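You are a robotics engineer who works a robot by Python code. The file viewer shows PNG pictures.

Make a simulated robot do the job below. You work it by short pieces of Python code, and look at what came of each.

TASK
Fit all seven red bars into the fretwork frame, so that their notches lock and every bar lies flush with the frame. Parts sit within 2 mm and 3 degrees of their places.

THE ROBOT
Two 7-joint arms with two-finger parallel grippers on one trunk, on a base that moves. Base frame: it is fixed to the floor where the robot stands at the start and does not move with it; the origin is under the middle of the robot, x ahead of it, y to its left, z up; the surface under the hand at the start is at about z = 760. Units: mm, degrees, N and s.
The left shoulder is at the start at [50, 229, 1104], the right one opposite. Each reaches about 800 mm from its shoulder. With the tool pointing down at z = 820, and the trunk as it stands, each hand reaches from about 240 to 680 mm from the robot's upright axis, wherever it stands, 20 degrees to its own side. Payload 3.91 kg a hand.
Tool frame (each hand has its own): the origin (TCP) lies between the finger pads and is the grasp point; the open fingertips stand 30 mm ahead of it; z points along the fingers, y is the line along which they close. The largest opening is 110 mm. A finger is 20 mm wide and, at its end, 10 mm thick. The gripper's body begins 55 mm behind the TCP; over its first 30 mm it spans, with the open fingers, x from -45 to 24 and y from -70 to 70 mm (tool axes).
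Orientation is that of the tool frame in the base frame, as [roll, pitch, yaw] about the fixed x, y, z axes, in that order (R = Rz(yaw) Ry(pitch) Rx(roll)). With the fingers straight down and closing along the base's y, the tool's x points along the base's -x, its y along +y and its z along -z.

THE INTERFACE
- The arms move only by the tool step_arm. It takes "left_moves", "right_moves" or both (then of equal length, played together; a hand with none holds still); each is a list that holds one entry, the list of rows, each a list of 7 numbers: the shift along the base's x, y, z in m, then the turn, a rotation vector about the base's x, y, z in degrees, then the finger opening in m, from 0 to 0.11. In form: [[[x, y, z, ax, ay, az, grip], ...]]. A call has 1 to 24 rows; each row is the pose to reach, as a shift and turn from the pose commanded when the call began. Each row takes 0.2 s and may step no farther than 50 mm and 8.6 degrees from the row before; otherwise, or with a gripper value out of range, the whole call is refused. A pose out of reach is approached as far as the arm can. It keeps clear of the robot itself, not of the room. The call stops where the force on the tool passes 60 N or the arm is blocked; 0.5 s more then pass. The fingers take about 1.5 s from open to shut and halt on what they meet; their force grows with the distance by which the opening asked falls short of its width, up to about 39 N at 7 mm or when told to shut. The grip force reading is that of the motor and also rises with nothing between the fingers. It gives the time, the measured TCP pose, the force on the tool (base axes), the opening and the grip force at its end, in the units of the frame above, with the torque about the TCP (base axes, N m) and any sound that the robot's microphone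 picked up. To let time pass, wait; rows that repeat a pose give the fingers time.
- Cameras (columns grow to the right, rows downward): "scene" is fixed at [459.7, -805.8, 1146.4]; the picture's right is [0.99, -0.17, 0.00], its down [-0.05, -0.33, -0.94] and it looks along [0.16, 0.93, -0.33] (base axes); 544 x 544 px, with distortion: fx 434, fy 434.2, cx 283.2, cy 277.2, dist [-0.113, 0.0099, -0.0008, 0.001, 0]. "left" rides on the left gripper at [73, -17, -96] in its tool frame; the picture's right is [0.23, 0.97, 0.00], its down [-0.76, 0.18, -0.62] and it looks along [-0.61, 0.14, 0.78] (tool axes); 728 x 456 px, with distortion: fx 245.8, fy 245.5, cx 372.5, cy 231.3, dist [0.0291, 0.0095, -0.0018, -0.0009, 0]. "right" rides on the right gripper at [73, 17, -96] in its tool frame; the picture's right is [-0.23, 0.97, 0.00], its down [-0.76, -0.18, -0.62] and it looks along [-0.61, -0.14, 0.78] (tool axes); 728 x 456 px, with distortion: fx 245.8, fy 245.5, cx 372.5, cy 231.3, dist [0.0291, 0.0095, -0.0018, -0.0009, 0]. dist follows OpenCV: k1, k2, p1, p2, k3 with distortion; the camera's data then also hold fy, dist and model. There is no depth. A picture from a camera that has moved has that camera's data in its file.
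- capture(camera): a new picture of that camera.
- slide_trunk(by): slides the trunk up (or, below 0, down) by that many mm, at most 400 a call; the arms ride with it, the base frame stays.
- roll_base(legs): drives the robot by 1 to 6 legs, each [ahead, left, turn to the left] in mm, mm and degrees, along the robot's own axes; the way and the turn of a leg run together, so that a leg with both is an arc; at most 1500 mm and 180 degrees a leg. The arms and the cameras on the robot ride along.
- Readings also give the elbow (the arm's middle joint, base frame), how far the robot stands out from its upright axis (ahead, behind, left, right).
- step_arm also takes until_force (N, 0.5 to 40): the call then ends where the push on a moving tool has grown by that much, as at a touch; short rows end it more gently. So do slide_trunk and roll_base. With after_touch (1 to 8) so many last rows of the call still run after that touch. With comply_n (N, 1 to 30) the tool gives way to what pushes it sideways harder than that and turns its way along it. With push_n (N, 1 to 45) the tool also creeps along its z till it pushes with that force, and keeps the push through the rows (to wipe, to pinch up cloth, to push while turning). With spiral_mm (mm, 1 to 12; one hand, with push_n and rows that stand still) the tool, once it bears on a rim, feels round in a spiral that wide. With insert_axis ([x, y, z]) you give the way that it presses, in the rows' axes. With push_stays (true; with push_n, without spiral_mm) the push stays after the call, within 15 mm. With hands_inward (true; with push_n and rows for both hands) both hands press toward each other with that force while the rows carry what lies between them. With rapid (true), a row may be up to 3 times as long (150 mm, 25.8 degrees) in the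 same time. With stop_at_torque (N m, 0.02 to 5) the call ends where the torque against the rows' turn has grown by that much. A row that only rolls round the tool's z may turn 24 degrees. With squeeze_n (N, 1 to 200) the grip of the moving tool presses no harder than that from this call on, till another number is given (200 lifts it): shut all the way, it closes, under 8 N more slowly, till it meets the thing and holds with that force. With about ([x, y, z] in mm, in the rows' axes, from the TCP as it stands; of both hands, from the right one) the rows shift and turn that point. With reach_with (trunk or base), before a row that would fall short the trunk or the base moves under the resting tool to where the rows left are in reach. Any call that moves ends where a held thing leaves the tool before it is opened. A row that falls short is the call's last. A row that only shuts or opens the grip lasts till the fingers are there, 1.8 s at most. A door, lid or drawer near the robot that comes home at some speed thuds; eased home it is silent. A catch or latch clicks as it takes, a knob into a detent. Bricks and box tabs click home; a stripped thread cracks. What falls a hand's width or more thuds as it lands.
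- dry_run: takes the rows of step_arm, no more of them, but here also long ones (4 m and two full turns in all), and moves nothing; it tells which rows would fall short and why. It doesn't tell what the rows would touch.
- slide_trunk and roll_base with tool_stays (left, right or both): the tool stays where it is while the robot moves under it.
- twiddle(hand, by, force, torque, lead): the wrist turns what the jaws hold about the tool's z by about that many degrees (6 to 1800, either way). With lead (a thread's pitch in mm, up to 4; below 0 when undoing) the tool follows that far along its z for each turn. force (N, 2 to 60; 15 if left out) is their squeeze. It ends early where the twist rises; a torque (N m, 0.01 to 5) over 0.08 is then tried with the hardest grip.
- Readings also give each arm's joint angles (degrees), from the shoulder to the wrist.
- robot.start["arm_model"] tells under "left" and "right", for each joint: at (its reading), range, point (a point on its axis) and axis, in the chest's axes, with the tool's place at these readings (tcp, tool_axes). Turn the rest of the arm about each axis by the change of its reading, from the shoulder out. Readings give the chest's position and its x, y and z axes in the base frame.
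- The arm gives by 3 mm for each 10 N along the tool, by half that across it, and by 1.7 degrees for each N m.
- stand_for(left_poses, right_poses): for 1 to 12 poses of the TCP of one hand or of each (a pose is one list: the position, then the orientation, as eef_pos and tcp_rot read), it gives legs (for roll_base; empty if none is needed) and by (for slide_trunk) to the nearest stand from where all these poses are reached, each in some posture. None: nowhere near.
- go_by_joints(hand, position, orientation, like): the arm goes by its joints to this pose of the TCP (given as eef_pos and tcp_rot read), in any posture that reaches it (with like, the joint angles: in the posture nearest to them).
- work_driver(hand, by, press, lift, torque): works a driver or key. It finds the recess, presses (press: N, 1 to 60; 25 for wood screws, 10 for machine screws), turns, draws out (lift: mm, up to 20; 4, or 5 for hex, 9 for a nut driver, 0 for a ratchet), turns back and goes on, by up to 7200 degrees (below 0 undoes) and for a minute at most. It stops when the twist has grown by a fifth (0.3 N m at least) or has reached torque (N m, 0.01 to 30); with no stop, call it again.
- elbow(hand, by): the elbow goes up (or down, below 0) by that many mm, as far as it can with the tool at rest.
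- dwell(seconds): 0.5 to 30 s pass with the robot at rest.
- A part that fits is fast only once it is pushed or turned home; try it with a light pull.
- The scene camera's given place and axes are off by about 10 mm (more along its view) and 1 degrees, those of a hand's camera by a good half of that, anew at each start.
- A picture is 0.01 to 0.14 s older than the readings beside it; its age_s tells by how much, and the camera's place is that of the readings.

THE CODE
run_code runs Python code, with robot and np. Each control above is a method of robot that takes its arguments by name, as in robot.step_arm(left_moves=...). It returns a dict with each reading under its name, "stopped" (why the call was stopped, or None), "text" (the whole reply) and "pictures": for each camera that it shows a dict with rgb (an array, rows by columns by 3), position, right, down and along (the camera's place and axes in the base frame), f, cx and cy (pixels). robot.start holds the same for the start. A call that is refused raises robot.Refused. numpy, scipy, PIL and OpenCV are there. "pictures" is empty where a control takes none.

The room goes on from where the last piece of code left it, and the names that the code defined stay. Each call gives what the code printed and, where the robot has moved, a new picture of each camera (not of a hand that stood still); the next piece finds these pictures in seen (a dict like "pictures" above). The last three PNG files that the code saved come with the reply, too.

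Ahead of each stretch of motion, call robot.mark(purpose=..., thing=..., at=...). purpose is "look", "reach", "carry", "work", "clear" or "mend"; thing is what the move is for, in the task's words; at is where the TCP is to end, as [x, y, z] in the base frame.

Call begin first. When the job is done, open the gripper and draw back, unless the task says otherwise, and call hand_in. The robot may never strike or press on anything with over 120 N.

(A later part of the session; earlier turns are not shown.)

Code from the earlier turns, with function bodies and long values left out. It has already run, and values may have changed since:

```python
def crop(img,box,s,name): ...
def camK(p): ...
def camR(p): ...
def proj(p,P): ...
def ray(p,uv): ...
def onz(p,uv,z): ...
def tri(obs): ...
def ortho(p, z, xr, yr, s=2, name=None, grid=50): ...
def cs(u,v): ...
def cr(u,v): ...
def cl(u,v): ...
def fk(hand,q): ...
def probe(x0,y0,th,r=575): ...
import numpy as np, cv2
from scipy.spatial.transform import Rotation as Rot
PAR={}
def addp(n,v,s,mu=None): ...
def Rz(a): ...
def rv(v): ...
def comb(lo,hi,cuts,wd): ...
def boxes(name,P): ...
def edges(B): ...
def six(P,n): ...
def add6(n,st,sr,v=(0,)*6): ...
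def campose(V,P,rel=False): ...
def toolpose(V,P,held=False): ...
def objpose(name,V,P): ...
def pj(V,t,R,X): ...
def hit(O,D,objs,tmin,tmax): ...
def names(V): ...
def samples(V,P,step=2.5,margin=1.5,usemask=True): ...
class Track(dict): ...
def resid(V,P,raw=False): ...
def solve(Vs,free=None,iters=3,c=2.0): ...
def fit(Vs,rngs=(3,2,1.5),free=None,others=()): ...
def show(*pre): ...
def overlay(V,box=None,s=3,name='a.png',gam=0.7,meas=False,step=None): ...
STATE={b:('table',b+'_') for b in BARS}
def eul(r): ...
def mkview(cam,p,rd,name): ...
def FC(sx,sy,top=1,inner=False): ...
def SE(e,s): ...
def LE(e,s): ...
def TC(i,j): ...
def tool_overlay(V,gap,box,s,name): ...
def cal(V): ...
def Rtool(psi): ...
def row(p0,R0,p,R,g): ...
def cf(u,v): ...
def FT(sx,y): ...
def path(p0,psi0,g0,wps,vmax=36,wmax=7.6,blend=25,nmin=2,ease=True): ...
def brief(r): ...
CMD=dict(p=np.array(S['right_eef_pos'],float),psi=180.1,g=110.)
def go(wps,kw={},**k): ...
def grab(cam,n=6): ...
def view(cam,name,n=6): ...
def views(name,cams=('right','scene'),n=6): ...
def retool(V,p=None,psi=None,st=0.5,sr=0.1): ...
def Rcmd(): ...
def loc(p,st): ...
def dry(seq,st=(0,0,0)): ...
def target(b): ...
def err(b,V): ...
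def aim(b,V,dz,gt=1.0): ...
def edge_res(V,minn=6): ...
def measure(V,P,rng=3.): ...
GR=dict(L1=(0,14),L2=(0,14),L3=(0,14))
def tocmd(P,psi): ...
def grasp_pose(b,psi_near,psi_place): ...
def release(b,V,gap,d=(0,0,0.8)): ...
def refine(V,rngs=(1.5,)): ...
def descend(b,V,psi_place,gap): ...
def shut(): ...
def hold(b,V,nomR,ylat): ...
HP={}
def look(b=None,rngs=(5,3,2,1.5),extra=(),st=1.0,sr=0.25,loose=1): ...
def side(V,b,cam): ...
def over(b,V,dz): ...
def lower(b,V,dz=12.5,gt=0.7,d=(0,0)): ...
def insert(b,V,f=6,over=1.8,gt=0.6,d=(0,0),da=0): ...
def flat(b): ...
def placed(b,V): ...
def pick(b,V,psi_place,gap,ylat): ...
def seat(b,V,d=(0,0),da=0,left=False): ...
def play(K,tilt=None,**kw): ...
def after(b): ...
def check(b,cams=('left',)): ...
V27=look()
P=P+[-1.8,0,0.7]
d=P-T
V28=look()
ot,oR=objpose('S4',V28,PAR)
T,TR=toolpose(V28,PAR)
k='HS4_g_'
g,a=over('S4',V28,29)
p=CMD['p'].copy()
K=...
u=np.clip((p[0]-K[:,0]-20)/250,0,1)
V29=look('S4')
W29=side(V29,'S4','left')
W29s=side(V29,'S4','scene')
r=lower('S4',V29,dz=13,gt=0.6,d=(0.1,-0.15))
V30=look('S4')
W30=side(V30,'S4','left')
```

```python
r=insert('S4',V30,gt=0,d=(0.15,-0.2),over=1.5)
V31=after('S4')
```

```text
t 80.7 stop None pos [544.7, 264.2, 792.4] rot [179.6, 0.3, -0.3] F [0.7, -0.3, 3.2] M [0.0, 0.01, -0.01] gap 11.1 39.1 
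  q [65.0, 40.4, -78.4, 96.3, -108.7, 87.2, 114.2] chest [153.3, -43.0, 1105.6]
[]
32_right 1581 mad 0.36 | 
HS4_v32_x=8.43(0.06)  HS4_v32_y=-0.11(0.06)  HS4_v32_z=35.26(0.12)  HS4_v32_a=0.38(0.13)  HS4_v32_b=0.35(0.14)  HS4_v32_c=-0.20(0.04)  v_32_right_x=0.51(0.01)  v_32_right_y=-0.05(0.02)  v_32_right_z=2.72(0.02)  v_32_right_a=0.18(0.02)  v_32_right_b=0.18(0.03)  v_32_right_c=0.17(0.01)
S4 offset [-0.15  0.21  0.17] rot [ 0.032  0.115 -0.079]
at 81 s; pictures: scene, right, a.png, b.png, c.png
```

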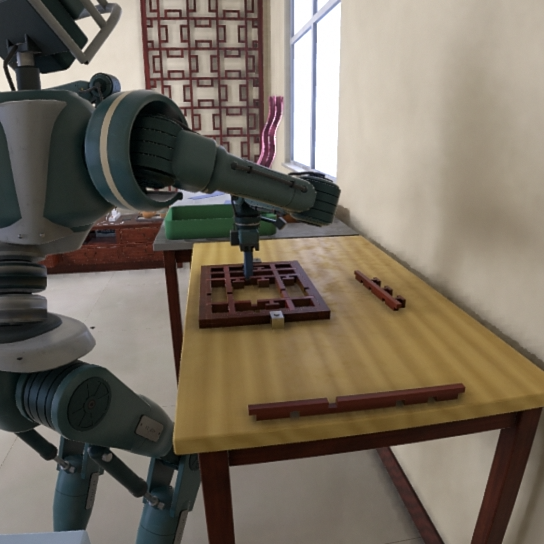

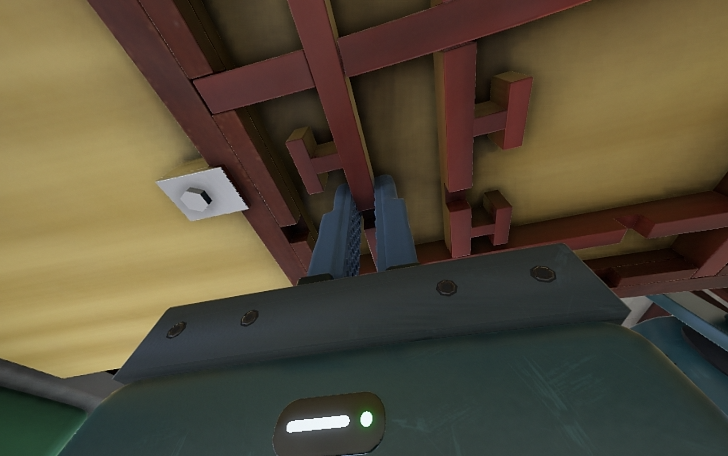

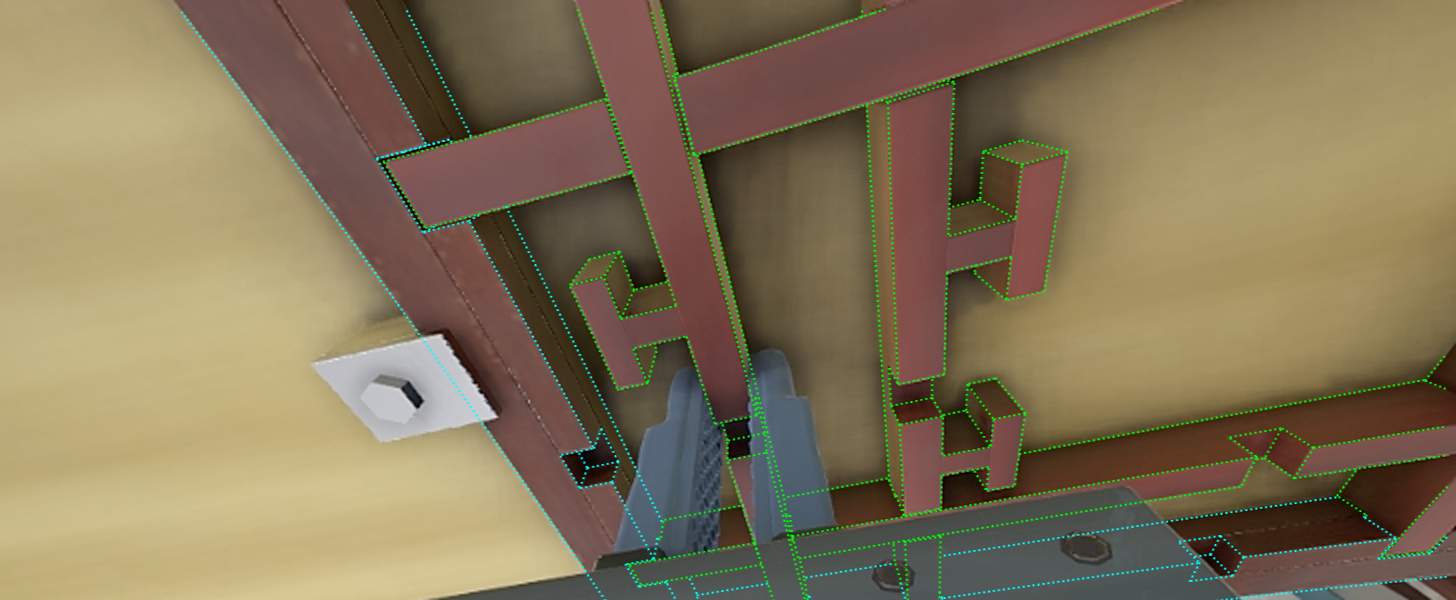

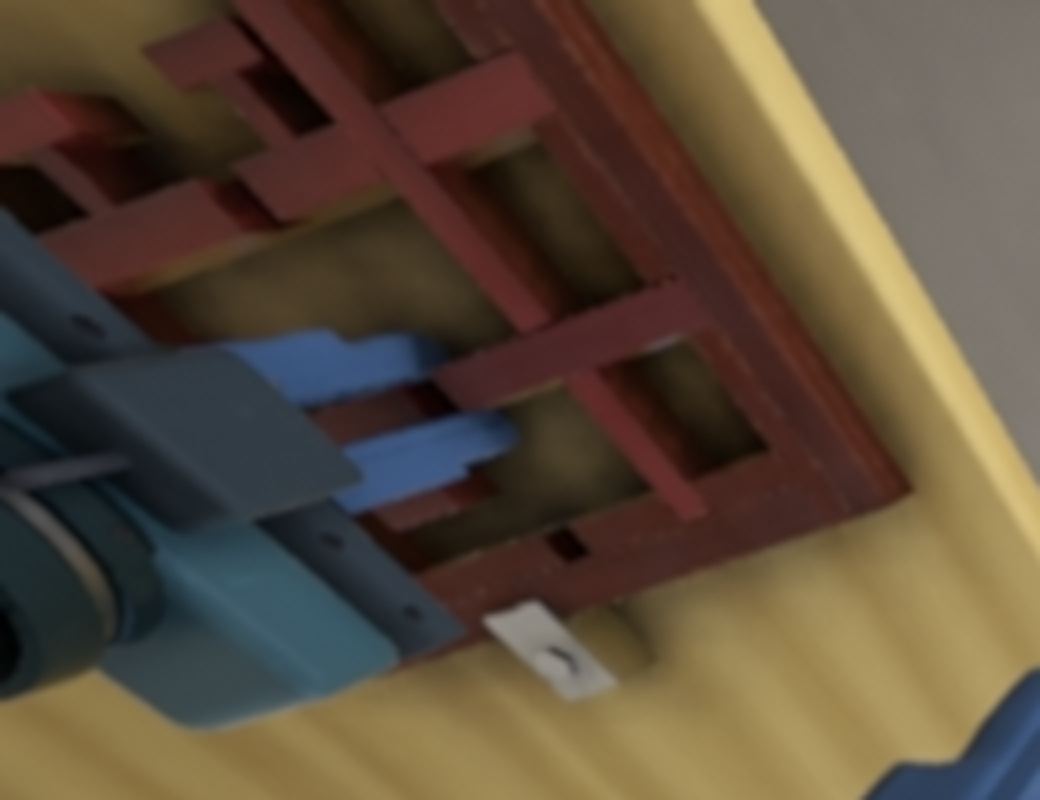

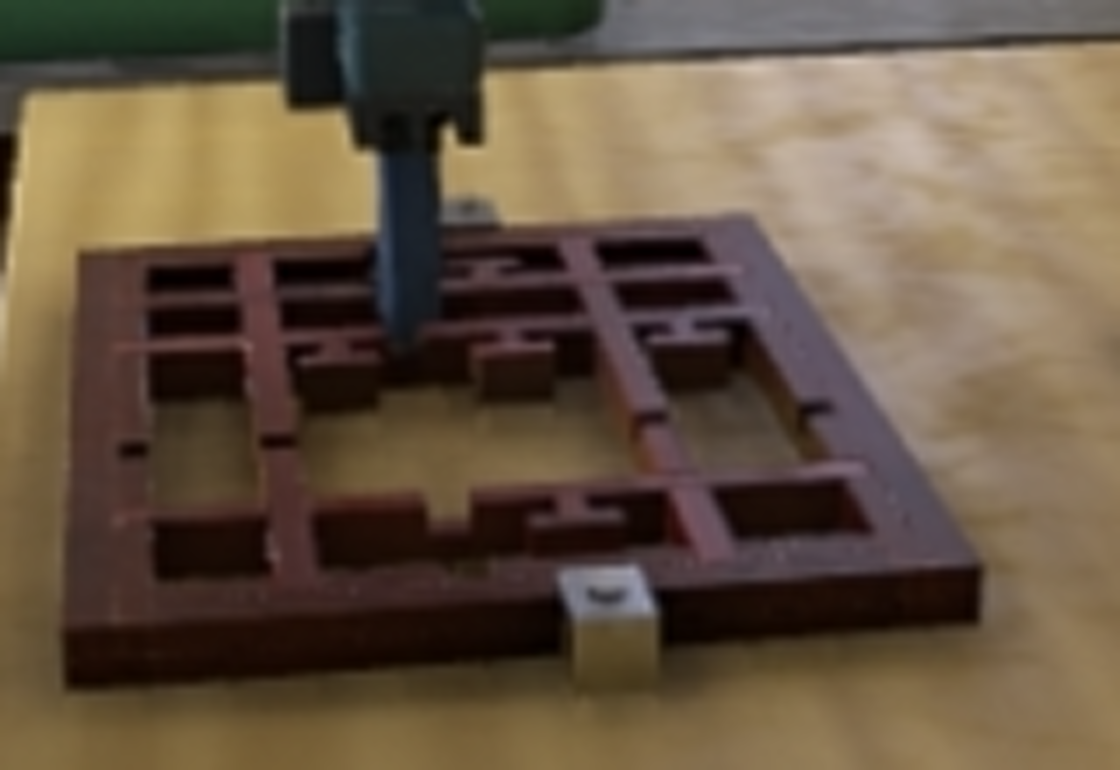

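```python
GR['L1']=(0,2)
g,a=tocmd(*grasp_pose('L1',0,90));print(g,a)
def arc(p0,p1,c,a0,a1,g0,g1,n=6):
    return [((1-s)**2*p0+2*s*(1-s)*np.array(c,float)+s*s*p1,a0+(a1-a0)*s,g0+(g1-g0)*s) for s in np.linspace(0,1,n+1)]
p=CMD['p'].copy()
wps=[(p+[0,0,36],CMD['psi'],22)]+arc(p+[8,-14,58],g+[4,22,54],(720,0,850),CMD['psi'],a,22,26)+[(g+[0,0,34],a,26)]
t=dry([(w[0],w[1]) for w in wps]+[(g,a)]);print(t);assert t.startswith('every')
release('S4',V31,22,(0,0,0))
robot.mark(purpose='reach',thing='sixth red bar (long, three notches down)',at=[float(v) for v in g])
r=go(wps,dict(tilt=(0,0)))
V32=look();refine(V32);show('L1_')
overlay(V32,(0,0,728,456),2,'a.png')
```

```text
[ 652.2518969  -319.80727195  792.61415381] -1.4134956716282645
every row is in reach
S4 offset [-0.15  0.21  0.17] rot [ 0.032  0.115 -0.079]
t 81.2 stop None pos [544.0, 264.4, 789.8] rot [179.6, 0.3, -0.3] F [-0.8, 0.2, 0.2] M [0.01, -0.02, 0.03] gap 22.1 0.1 
  q [64.8, 40.4, -78.5, 96.1, -108.9, 87.0, 114.1] chest [153.4, -42.9, 1105.6]
t 85.9 stop None pos [650.9, -317.5, 825.1] rot [-179.8, 0.2, -1.2] F [-0.1, 0.5, -0.6] M [0.02, -0.01, -0.01] gap 24.7 0.1 
  q [59.4, 142.6, -108.4, 116.4, -81.0, 46.9, 26.7] chest [152.6, -43.0, 1104.9]
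33_right 781 mad 0.26 | 
v_33_right_x=-0.31(0.14)  v_33_right_y=0.12(0.03)  v_33_right_z=-0.47(0.13)  v_33_right_a=0.15(0.02)  v_33_right_b=0.19(0.03)  v_33_right_c=0.09(0.02)
33_right 782 mad 0.21 | 
L1_x=649.96(0.25)  L1_y=-318.73(0.29)  L1_a=-91.00(0.06)
at 86 s; pictures: scene, right, a.png
```

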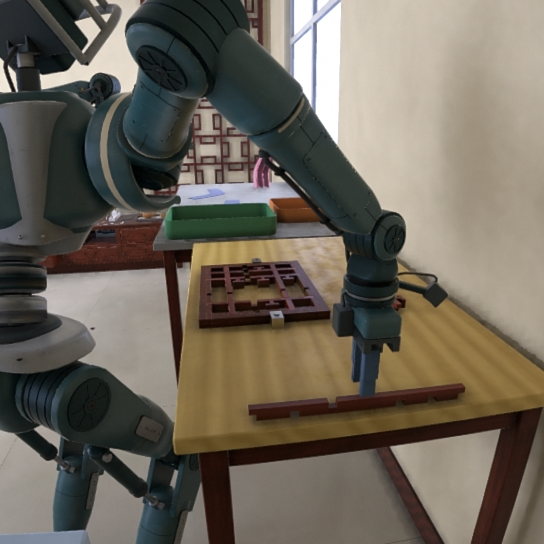

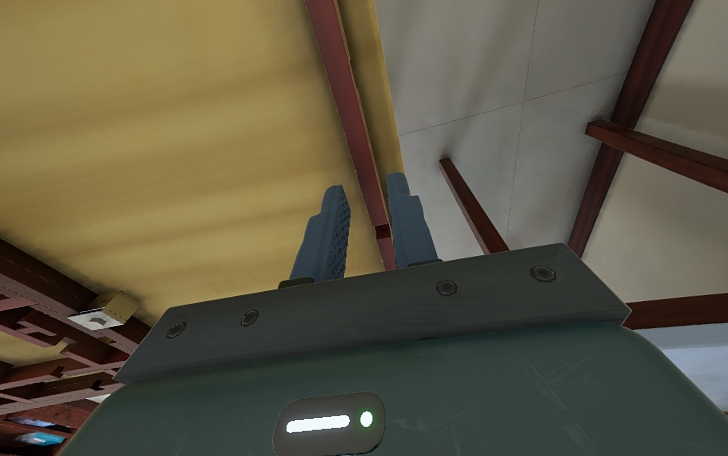

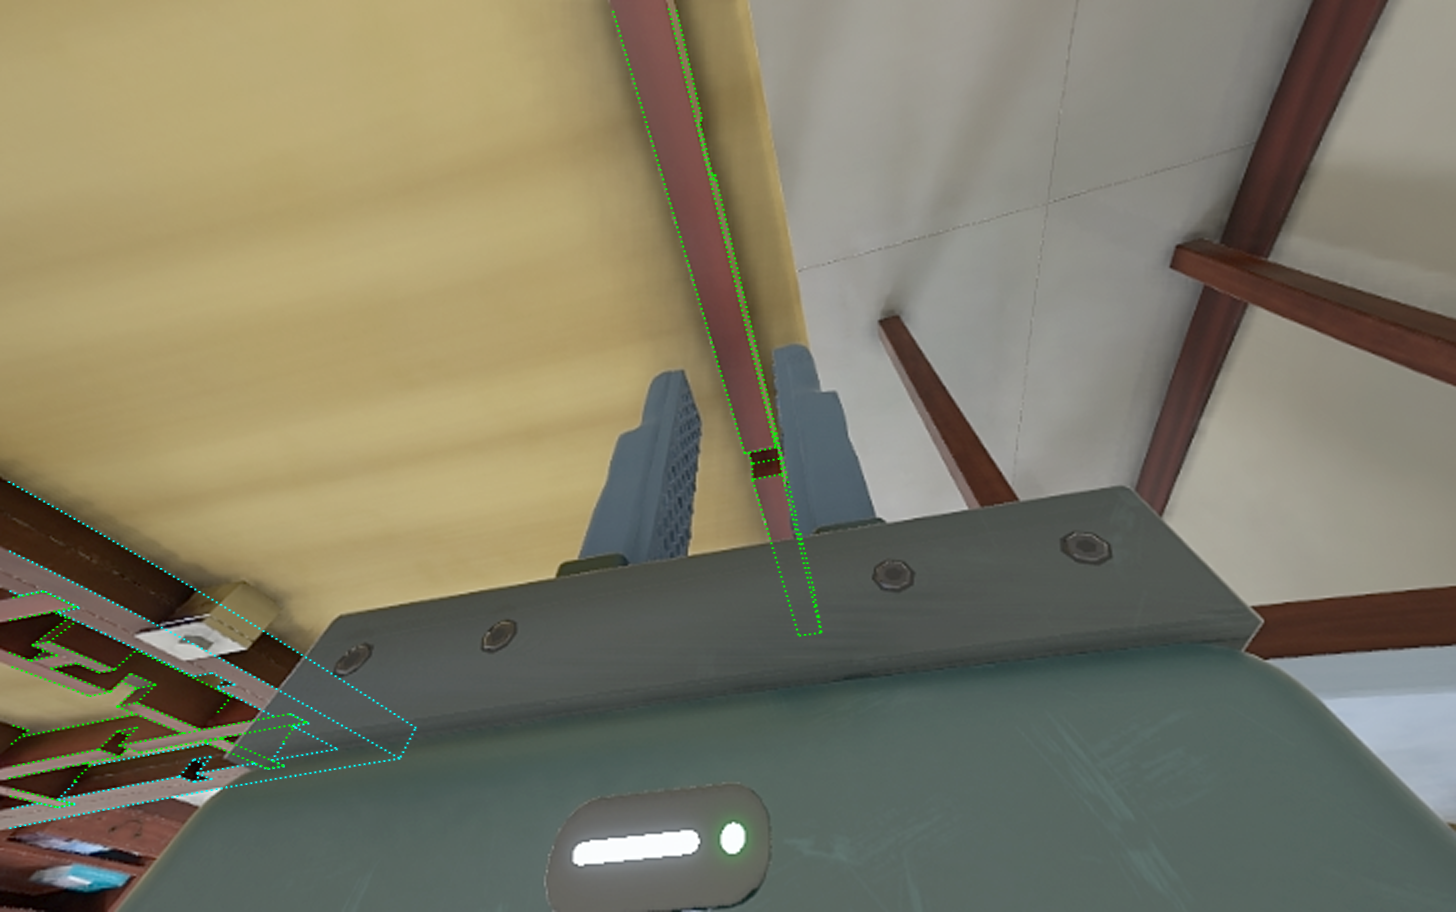

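```python
V33=pick('L1',V32,90,26,0.)
g,a=over('L1',V33,26);print(g,a);g=g+[0,-0.6,0]
p=CMD['p'].copy()
wps=[(p+[0,0,34],CMD['psi'],0)]+arc(p+[3,16,54],g+[9,-12,24],(700,-40,848),CMD['psi']+3,a-2,0,0)+[(g+[0,0,13],a,0),(g,a,0)]
t=dry([(w[0],w[1]) for w in wps]+[(g-[0,0,28],a)]);print(t);assert t.startswith('every')
robot.mark(purpose='carry',thing='sixth red bar (long, three notches down)',at=[float(v) for v in g-[0,0,26]])
r=go(wps)
V34=look('L1');refine(V34);show('PS','PL');show(STATE['L1'][1]);err('L1',V34);W34=side(V34,'L1','left')
overlay(V34,(0,0,728,456),2,'b.png');overlay(W34,(0,0,260,200),4,'c.png')
```

```text
corr [  0.19  -0.14 -33.61] -0.07
t 87.0 stop None pos [651.9, -319.3, 791.5] rot [-180.0, 0.3, -1.3] F [0.4, 0.0, -0.2] M [0.02, 0.0, 0.02] gap 24.7 0.1 
  q [57.1, 136.8, -113.8, 114.1, -82.0, 38.8, 28.7] chest [152.7, -42.9, 1105.1]
34_right 627 mad 0.25 | 
v_34_right_x=-0.40(0.10)  v_34_right_y=-0.09(0.03)  v_34_right_z=-0.43(0.11)  v_34_right_a=0.06(0.02)  v_34_right_b=0.19(0.03)  v_34_right_c=0.05(0.01)
34_right 627 mad 0.24 | 
[-1.65517171 -0.19257652 33.91378854] [-0.01947161  0.22019121 -0.31395458]
t 87.8 stop None pos [651.8, -319.0, 791.5] rot [-179.9, 0.3, -1.3] F [0.3, -0.2, 0.2] M [-0.01, 0.01, 0.02] gap 10.6 39.3 
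  q [57.1, 136.8, -113.8, 114.1, -82.0, 38.8, 28.7] chest [152.6, -42.9, 1105.1]
[537.58800582 156.96125484 818.79433887] 89.69044967566118
every row is in reach
t 91.9 stop None pos [538.1, 158.9, 816.9] rot [180.0, 0.0, 89.7] F [0.2, 0.1, -0.2] M [-0.02, 0.02, 0.0] gap 10.6 39.1 
  q [54.8, 57.3, -68.7, 121.2, -110.3, 91.7, 29.9] chest [152.8, -43.3, 1105.4]
35_right 2112 mad 0.39 | 
HL1_v35_x=-1.66(0.20)  HL1_v35_y=-0.02(0.06)  HL1_v35_z=33.84(0.14)  HL1_v35_a=0.42(0.10)  HL1_v35_b=0.25(0.10)  HL1_v35_c=-0.19(0.04)  v_35_right_x=0.49(0.02)  v_35_right_y=1.70(0.02)  v_35_right_z=0.14(0.02)  v_35_right_a=0.11(0.02)  v_35_right_b=0.19(0.01)  v_35_right_c=-0.13(0.01)
35_right 2113 mad 0.32 | 
PS1_x=0.08(0.02)  PS1_y=0.04(0.03)  PS1_z=-0.10(0.02)  PS1_a=-0.03(0.02)  PS1_b=0.05(0.01)  PS1_c=-0.11(0.01)  PL3_x=0.17(0.02)  PL3_y=-0.25(0.02)  PL3_z=0.04(0.02)  PL3_a=0.02(0.01)  PL3_b=-0.04(0.03)  PL3_c=0.05(0.01)  PS3_x=-0.04(0.04)  PS3_y=-0.15(0.04)  PS3_z=-0.12(0.02)  PS3_a=-0.00(0.03)  PS3_b=0.02(0.02)  PS3_c=-0.07(0.03)  PL2_x=0.40(0.04)  PL2_y=-0.34(0.05)  PL2_z=0.01(0.04)  PL2_a=-0.00(0.03)  PL2_b=-0.01(0.03)  PL2_c=0.15(0.03)  PS4_x=-0.31(0.18)  PS4_y=0.25(0.19)  PS4_z=0.02(0.10)  PS4_a=-0.01(0.03)  PS4_b=0.00(0.03)  PS4_c=-0.16(0.11)
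HL1_v35_x=-1.66(0.20)  HL1_v35_y=0.00(0.14)  HL1_v35_z=33.85(0.14)  HL1_v35_a=0.42(0.11)  HL1_v35_b=0.24(0.10)  HL1_v35_c=-0.20(0.07)
L1 offset [ 0.18  1.33 26.2 ] rot [ 0.366  0.62  -0.225]
35_left 333 mad 0.25 | 
35_left 206 mad 0.25 | 
left pred [ 0.18  1.33 26.2   0.37  0.62 -0.23]
XL1left35_x=-0.41(0.34)  XL1left35_y=1.51(0.17)  XL1left35_z=26.23(0.28)  XL1left35_a=0.26(0.22)  XL1left35_b=0.51(0.28)  XL1left35_c=-0.10(0.22)
at 92 s; pictures: scene, right, a.png, b.png, c.png
```

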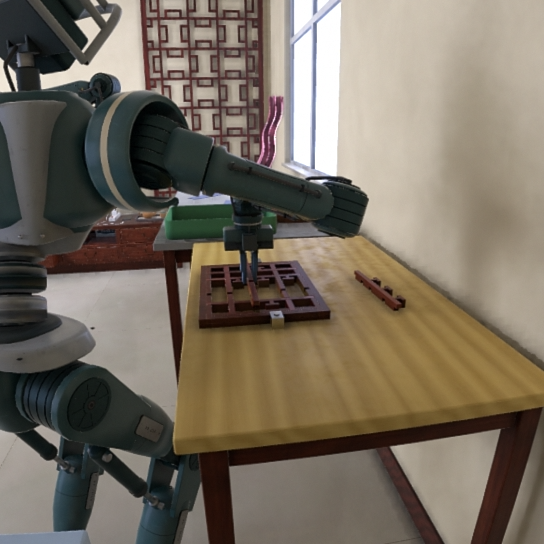

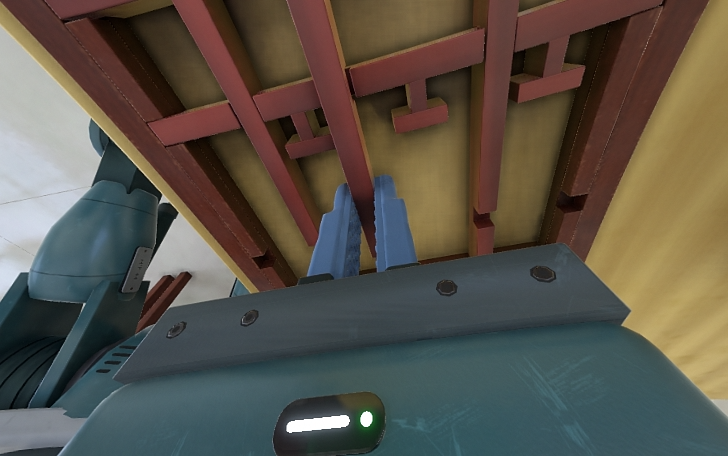

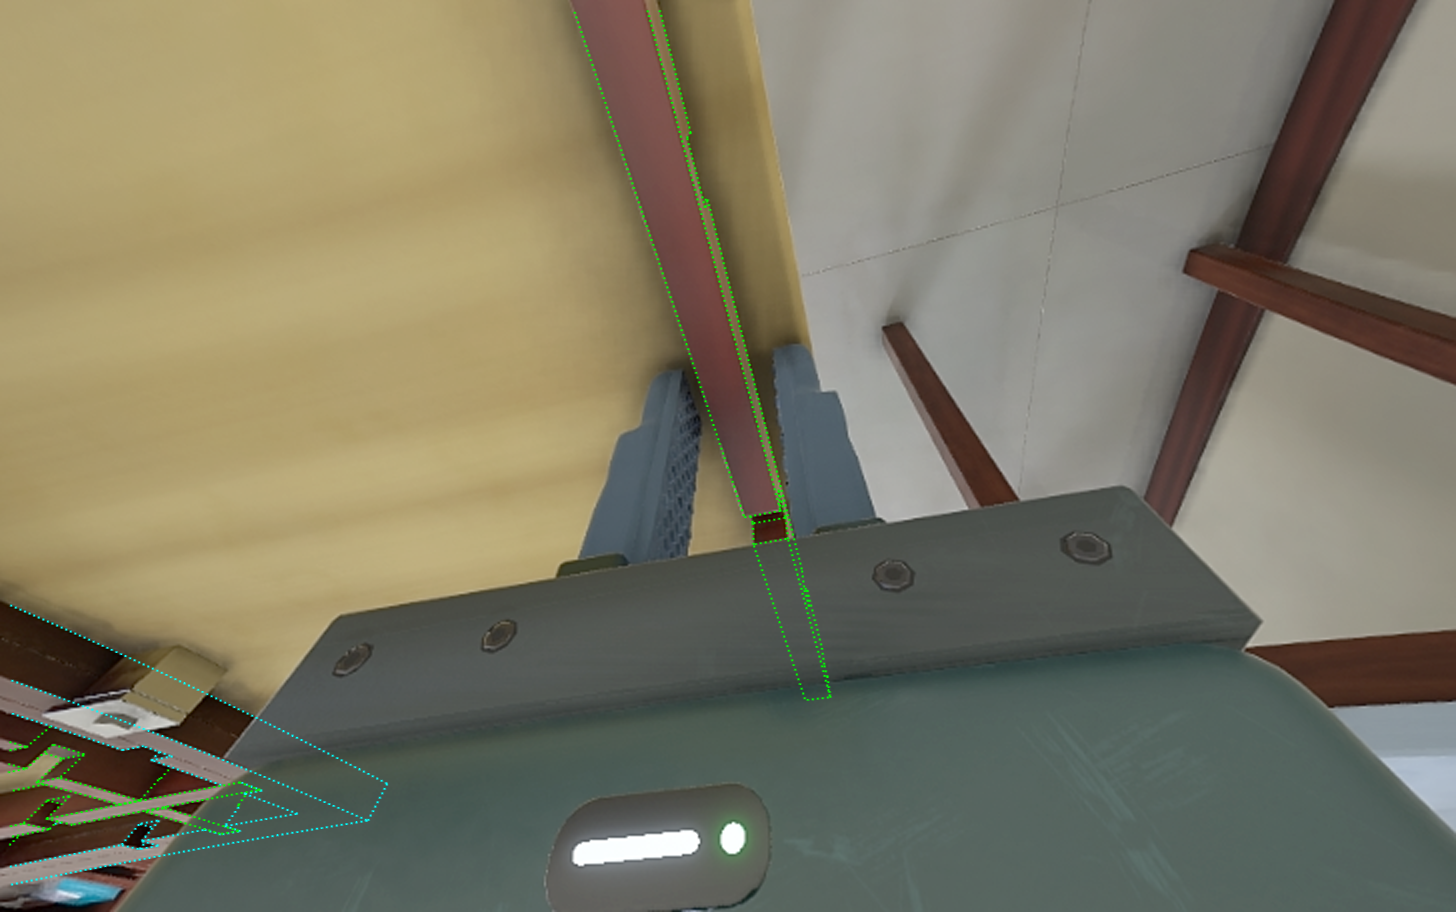

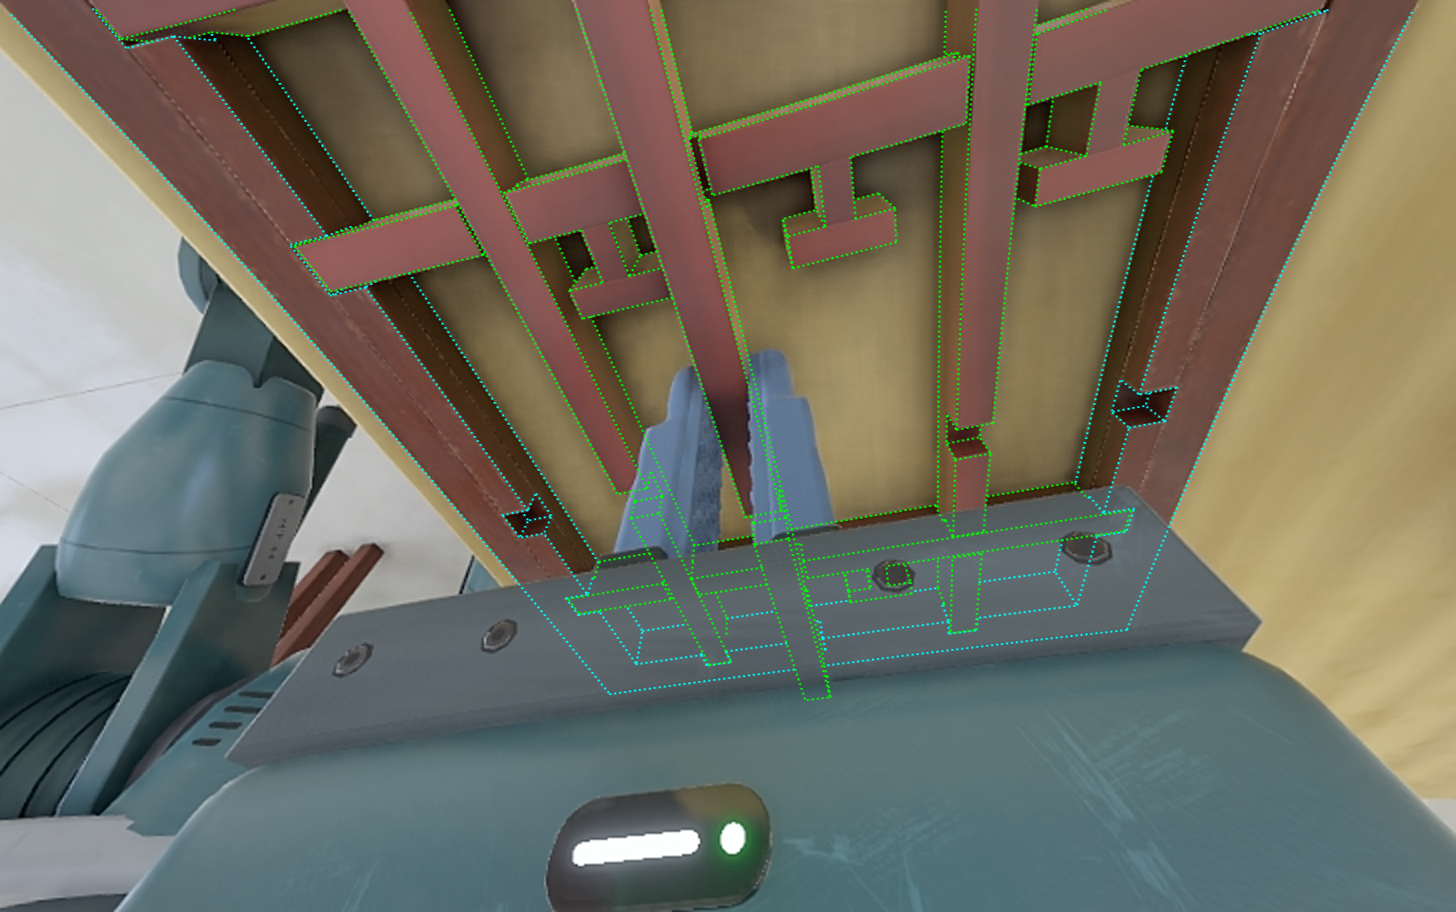

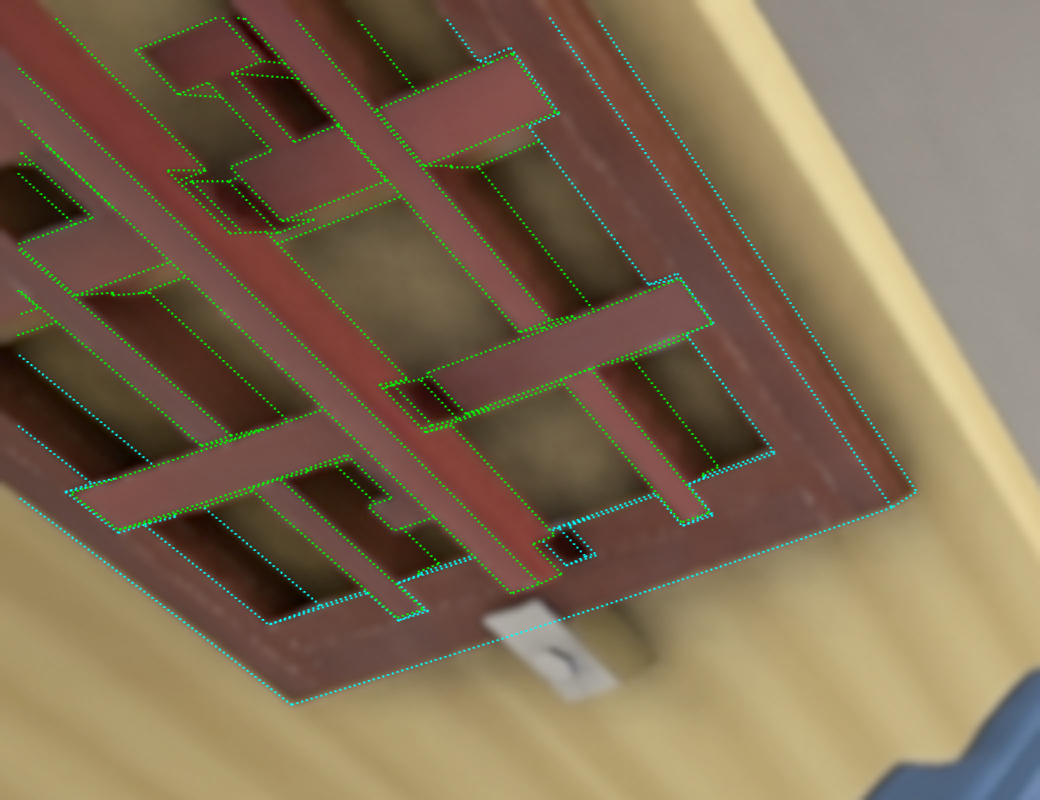

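```python
r=lower('L1',V34,dz=12.5,gt=0.45,d=(-0.05,0.2))
V35=look('L1');err('L1',V35);W35=side(V35,'L1','left')
overlay(V35,(200,0,500,300),4,'a.png');overlay(W35,(0,0,260,200),4,'b.png')
```

```text
t 93.1 stop None pos [536.4, 157.7, 803.6] rot [180.0, 0.0, 90.1] F [0.1, -0.4, -1.5] M [-0.02, -0.05, 0.01] gap 10.6 39.0 
  q [53.4, 57.3, -69.6, 120.6, -112.0, 90.1, 29.1] chest [152.8, -43.3, 1105.4]
36_right 2111 mad 0.34 | 
HL1_v36_x=-1.66(0.20)  HL1_v36_y=0.06(0.05)  HL1_v36_z=33.69(0.14)  HL1_v36_a=0.31(0.10)  HL1_v36_b=0.34(0.10)  HL1_v36_c=-0.21(0.04)  v_36_right_x=0.15(0.02)  v_36_right_y=1.07(0.01)  v_36_right_z=0.42(0.02)  v_36_right_a=0.22(0.02)  v_36_right_b=0.36(0.01)  v_36_right_c=0.12(0.01)
L1 offset [-0.31 -0.29 12.95] rot [0.374 0.432 0.296]
36_left 338 mad 0.30 | 
36_left 192 mad 0.26 | 
left pred [-0.32 -0.29 12.95  0.37  0.43  0.3 ]
XL1left36_x=-0.95(0.38)  XL1left36_y=0.17(0.32)  XL1left36_z=12.89(0.29)  XL1left36_a=0.22(0.23)  XL1left36_b=0.29(0.29)  XL1left36_c=0.44(0.23)
at 93 s; pictures: scene, right, a.png, b.png
```

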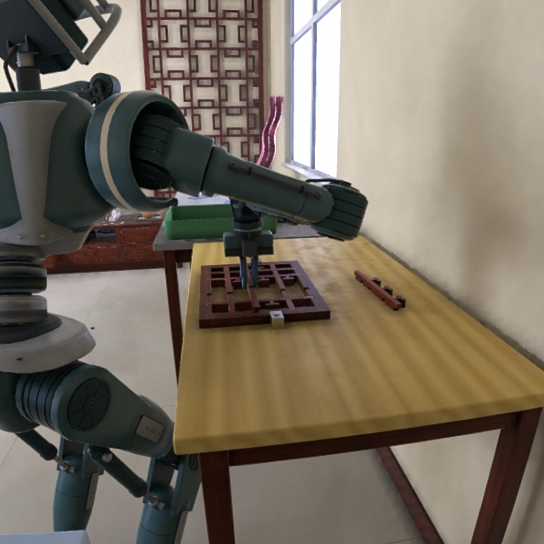

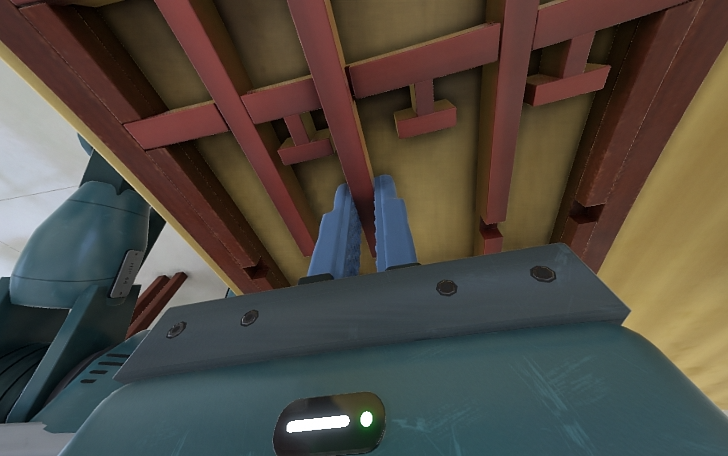

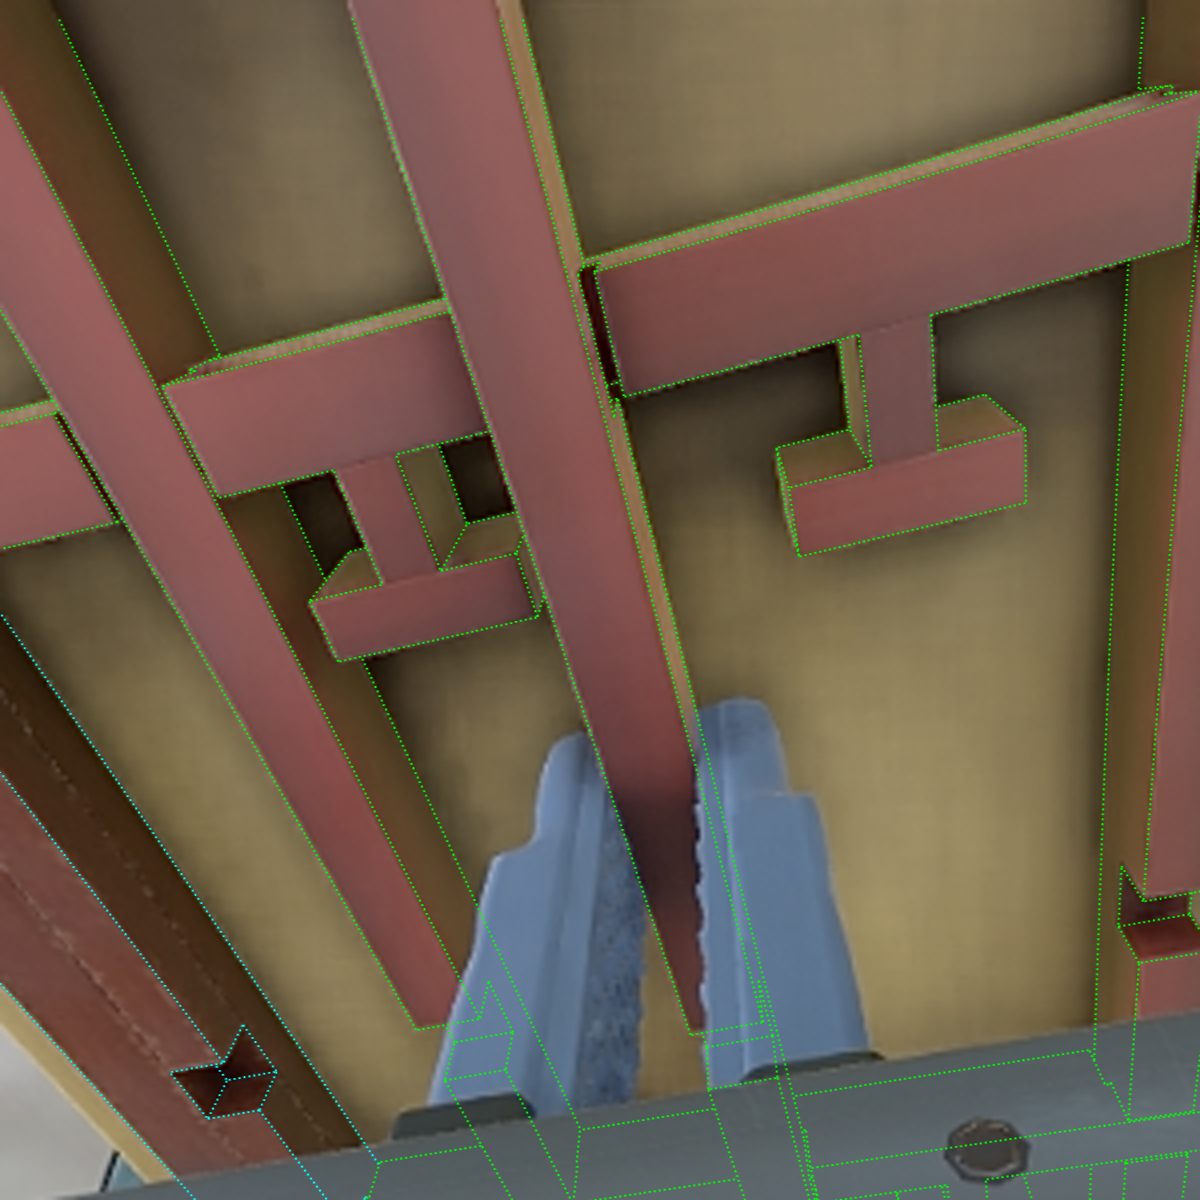

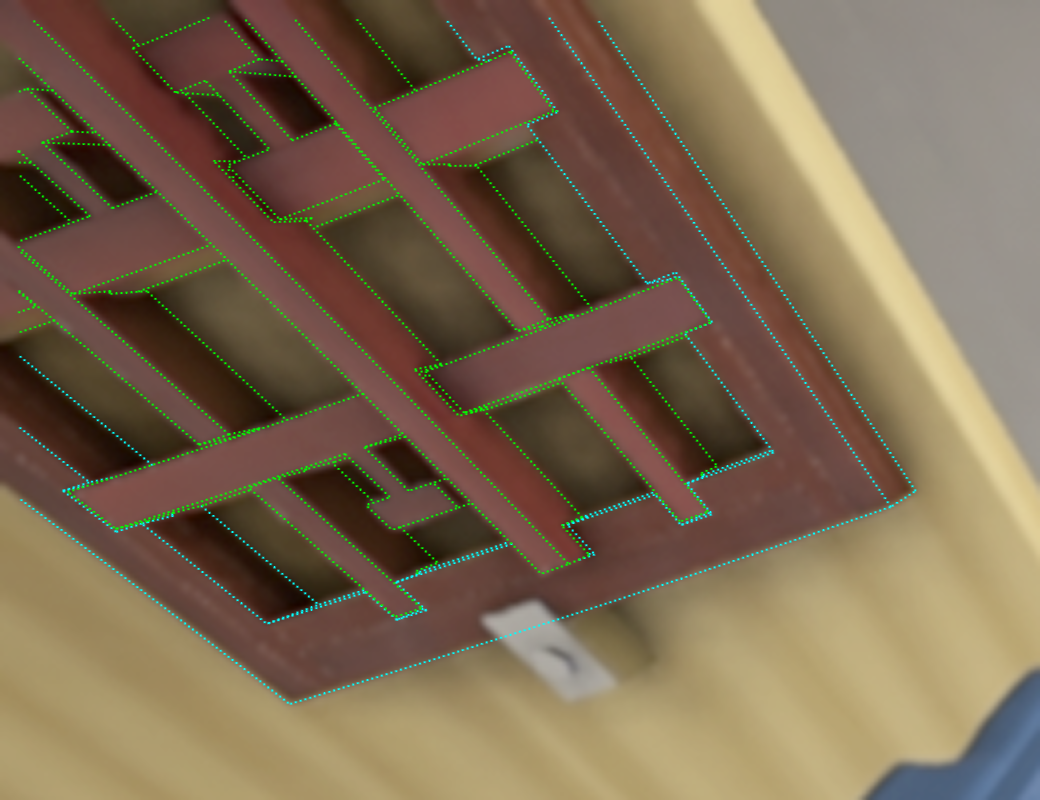

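```python
r=insert('L1',V35,gt=0.3,d=(-0.15,-0.22),da=-0.03,over=1.5)
V36=after('L1')
```

```text
t 94.6 stop stopped in row 5 (right hand): the force on the tool changed by as much as was asked; the commanded pose now lies on the row's line, as far along as the tool got pos [537.3, 157.5, 799.9] rot [179.6, 0.2, 89.7] F [-0.3, 1.9, -1.1] M [0.18, 0.04, -0.04] gap 10.6 39.4 
  q [53.0, 57.0, -69.9, 120.4, -112.9, 90.0, 29.7] chest [152.8, -43.2, 1105.3]
[]
37_right 2111 mad 0.32 | 
HL1_v37_x=-1.66(0.40)  HL1_v37_y=0.01(0.06)  HL1_v37_z=33.52(0.25)  HL1_v37_a=0.55(0.11)  HL1_v37_b=0.40(0.18)  HL1_v37_c=-0.11(0.05)  v_37_right_x=0.14(0.02)  v_37_right_y=0.88(0.01)  v_37_right_z=-0.10(0.02)  v_37_right_a=0.24(0.02)  v_37_right_b=0.02(0.01)  v_37_right_c=-0.06(0.01)
L1 offset [-0.02 -0.41  8.91] rot [ 0.336  0.189 -0.312]
at 95 s; pictures: scene, right, a.png, b.png, c.png
```

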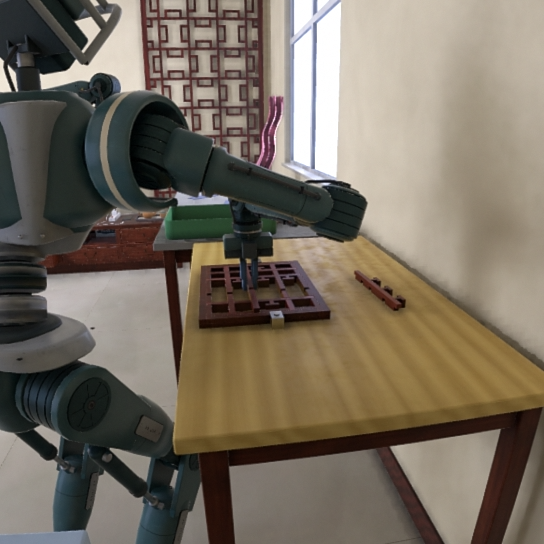

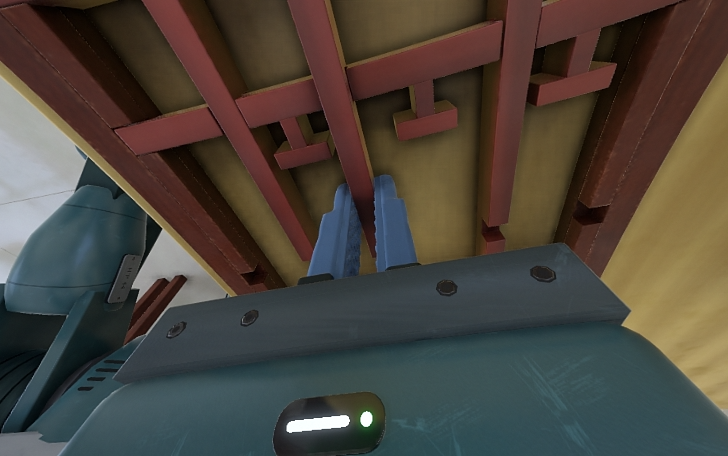

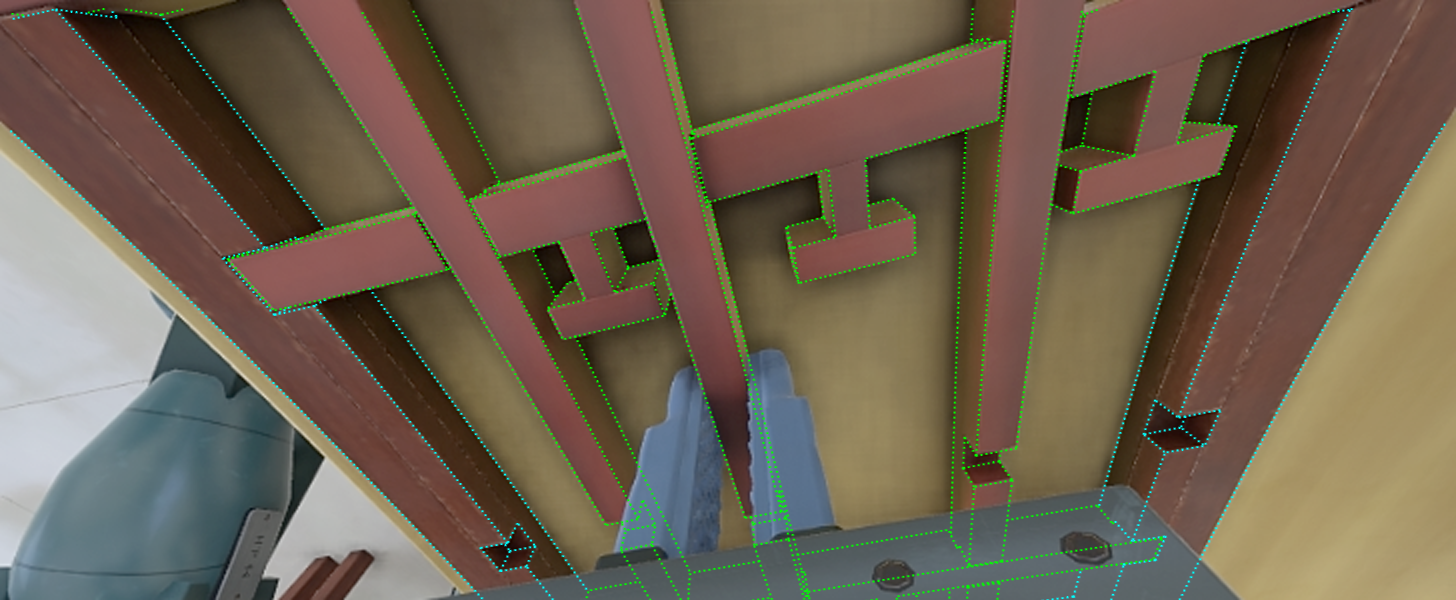

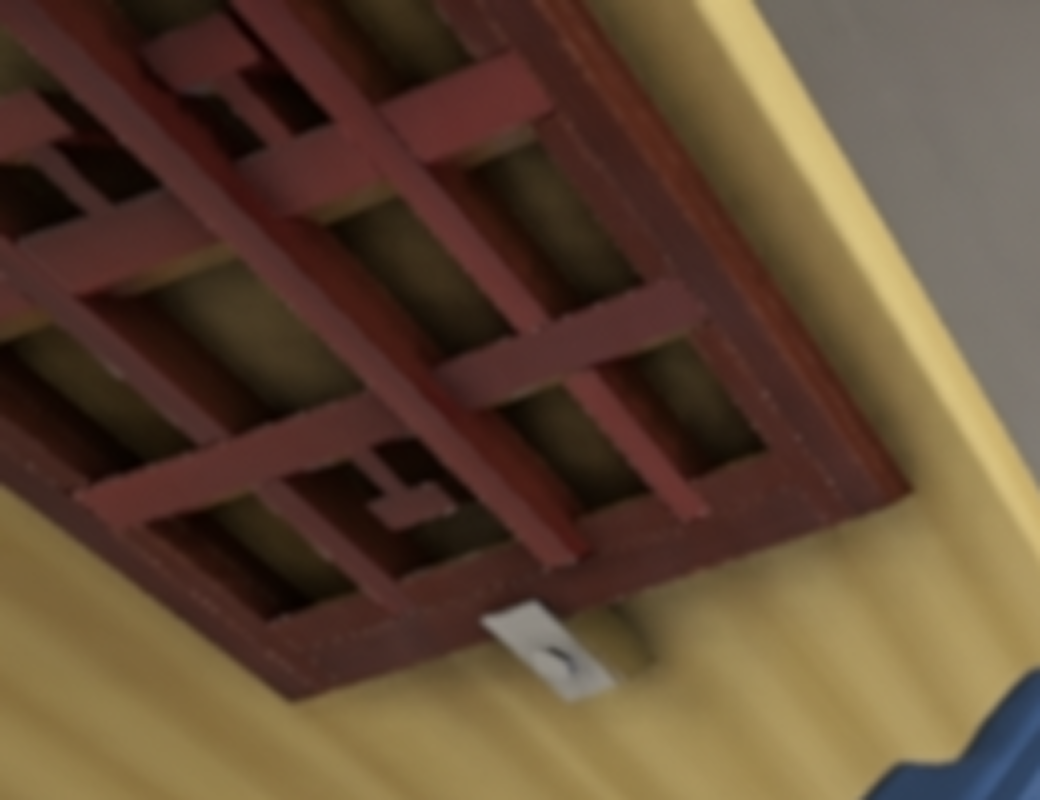

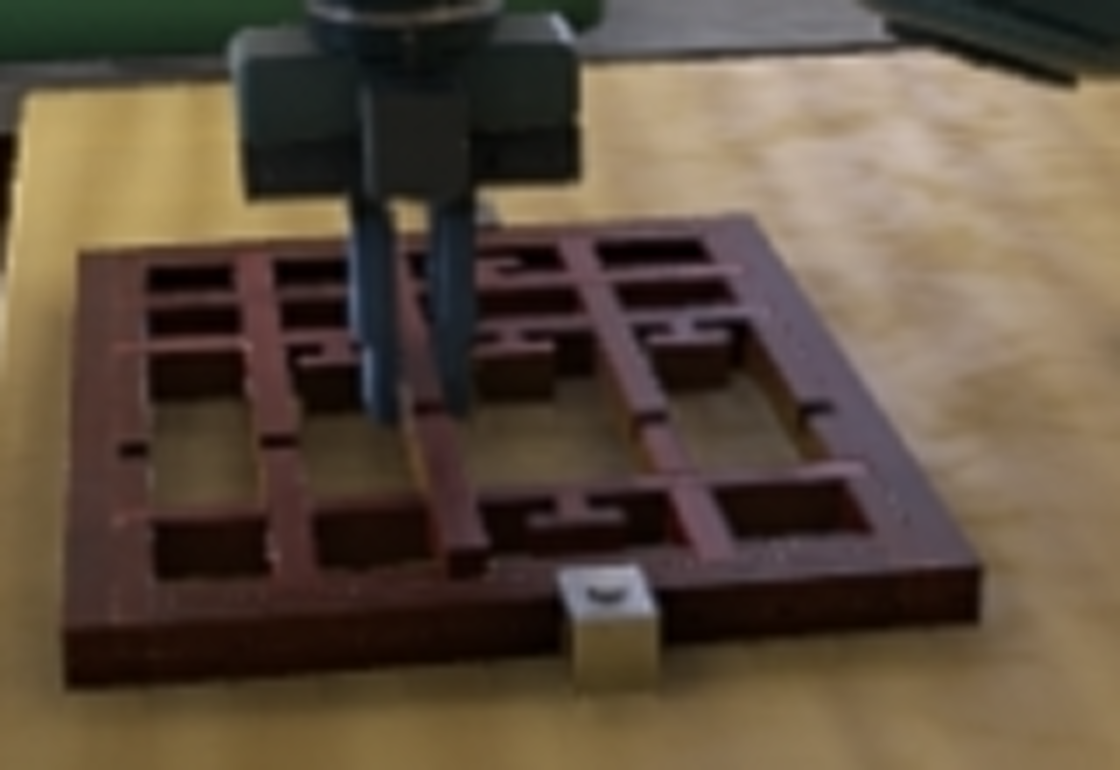

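```python
p=CMD['p']+[-0.05,0.35,1.0]
robot.mark(purpose='mend',thing='sixth red bar, caught on a notch rim',at=[float(v) for v in p])
r=play(np.array([[*p,CMD['psi']+0.25,0]]))
V37=look('L1',loose=2);err('L1',V37);W37=side(V37,'L1','left')
```

```text
t 94.9 stop None pos [537.3, 157.6, 800.0] rot [179.6, 0.3, 89.8] F [0.2, 1.2, -0.4] M [0.12, 0.01, -0.01] gap 10.6 38.7 
  q [53.0, 57.0, -69.9, 120.4, -112.8, 90.1, 29.7] chest [152.8, -43.2, 1105.4]
38_right 2120 mad 0.32 | 
HL1_v38_x=-1.66(0.40)  HL1_v38_y=0.01(0.06)  HL1_v38_z=33.51(0.24)  HL1_v38_a=0.55(0.11)  HL1_v38_b=0.39(0.18)  HL1_v38_c=-0.10(0.05)  v_38_right_x=0.14(0.02)  v_38_right_y=0.56(0.01)  v_38_right_z=-1.19(0.02)  v_38_right_a=0.18(0.02)  v_38_right_b=0.05(0.01)  v_38_right_c=-0.28(0.01)
L1 offset [-0.09 -0.41  8.83] rot [ 0.276  0.219 -0.284]
38_left 338 mad 0.28 | 
38_left 189 mad 0.23 | 
left pred [-0.09 -0.41  8.83  0.28  0.22 -0.28]
XL1left38_x=-1.24(0.40)  XL1left38_y=0.07(0.34)  XL1left38_z=8.72(0.29)  XL1left38_a=-0.11(0.24)  XL1left38_b=0.07(0.29)  XL1left38_c=0.10(0.23)
at 95 s; pictures: scene
```

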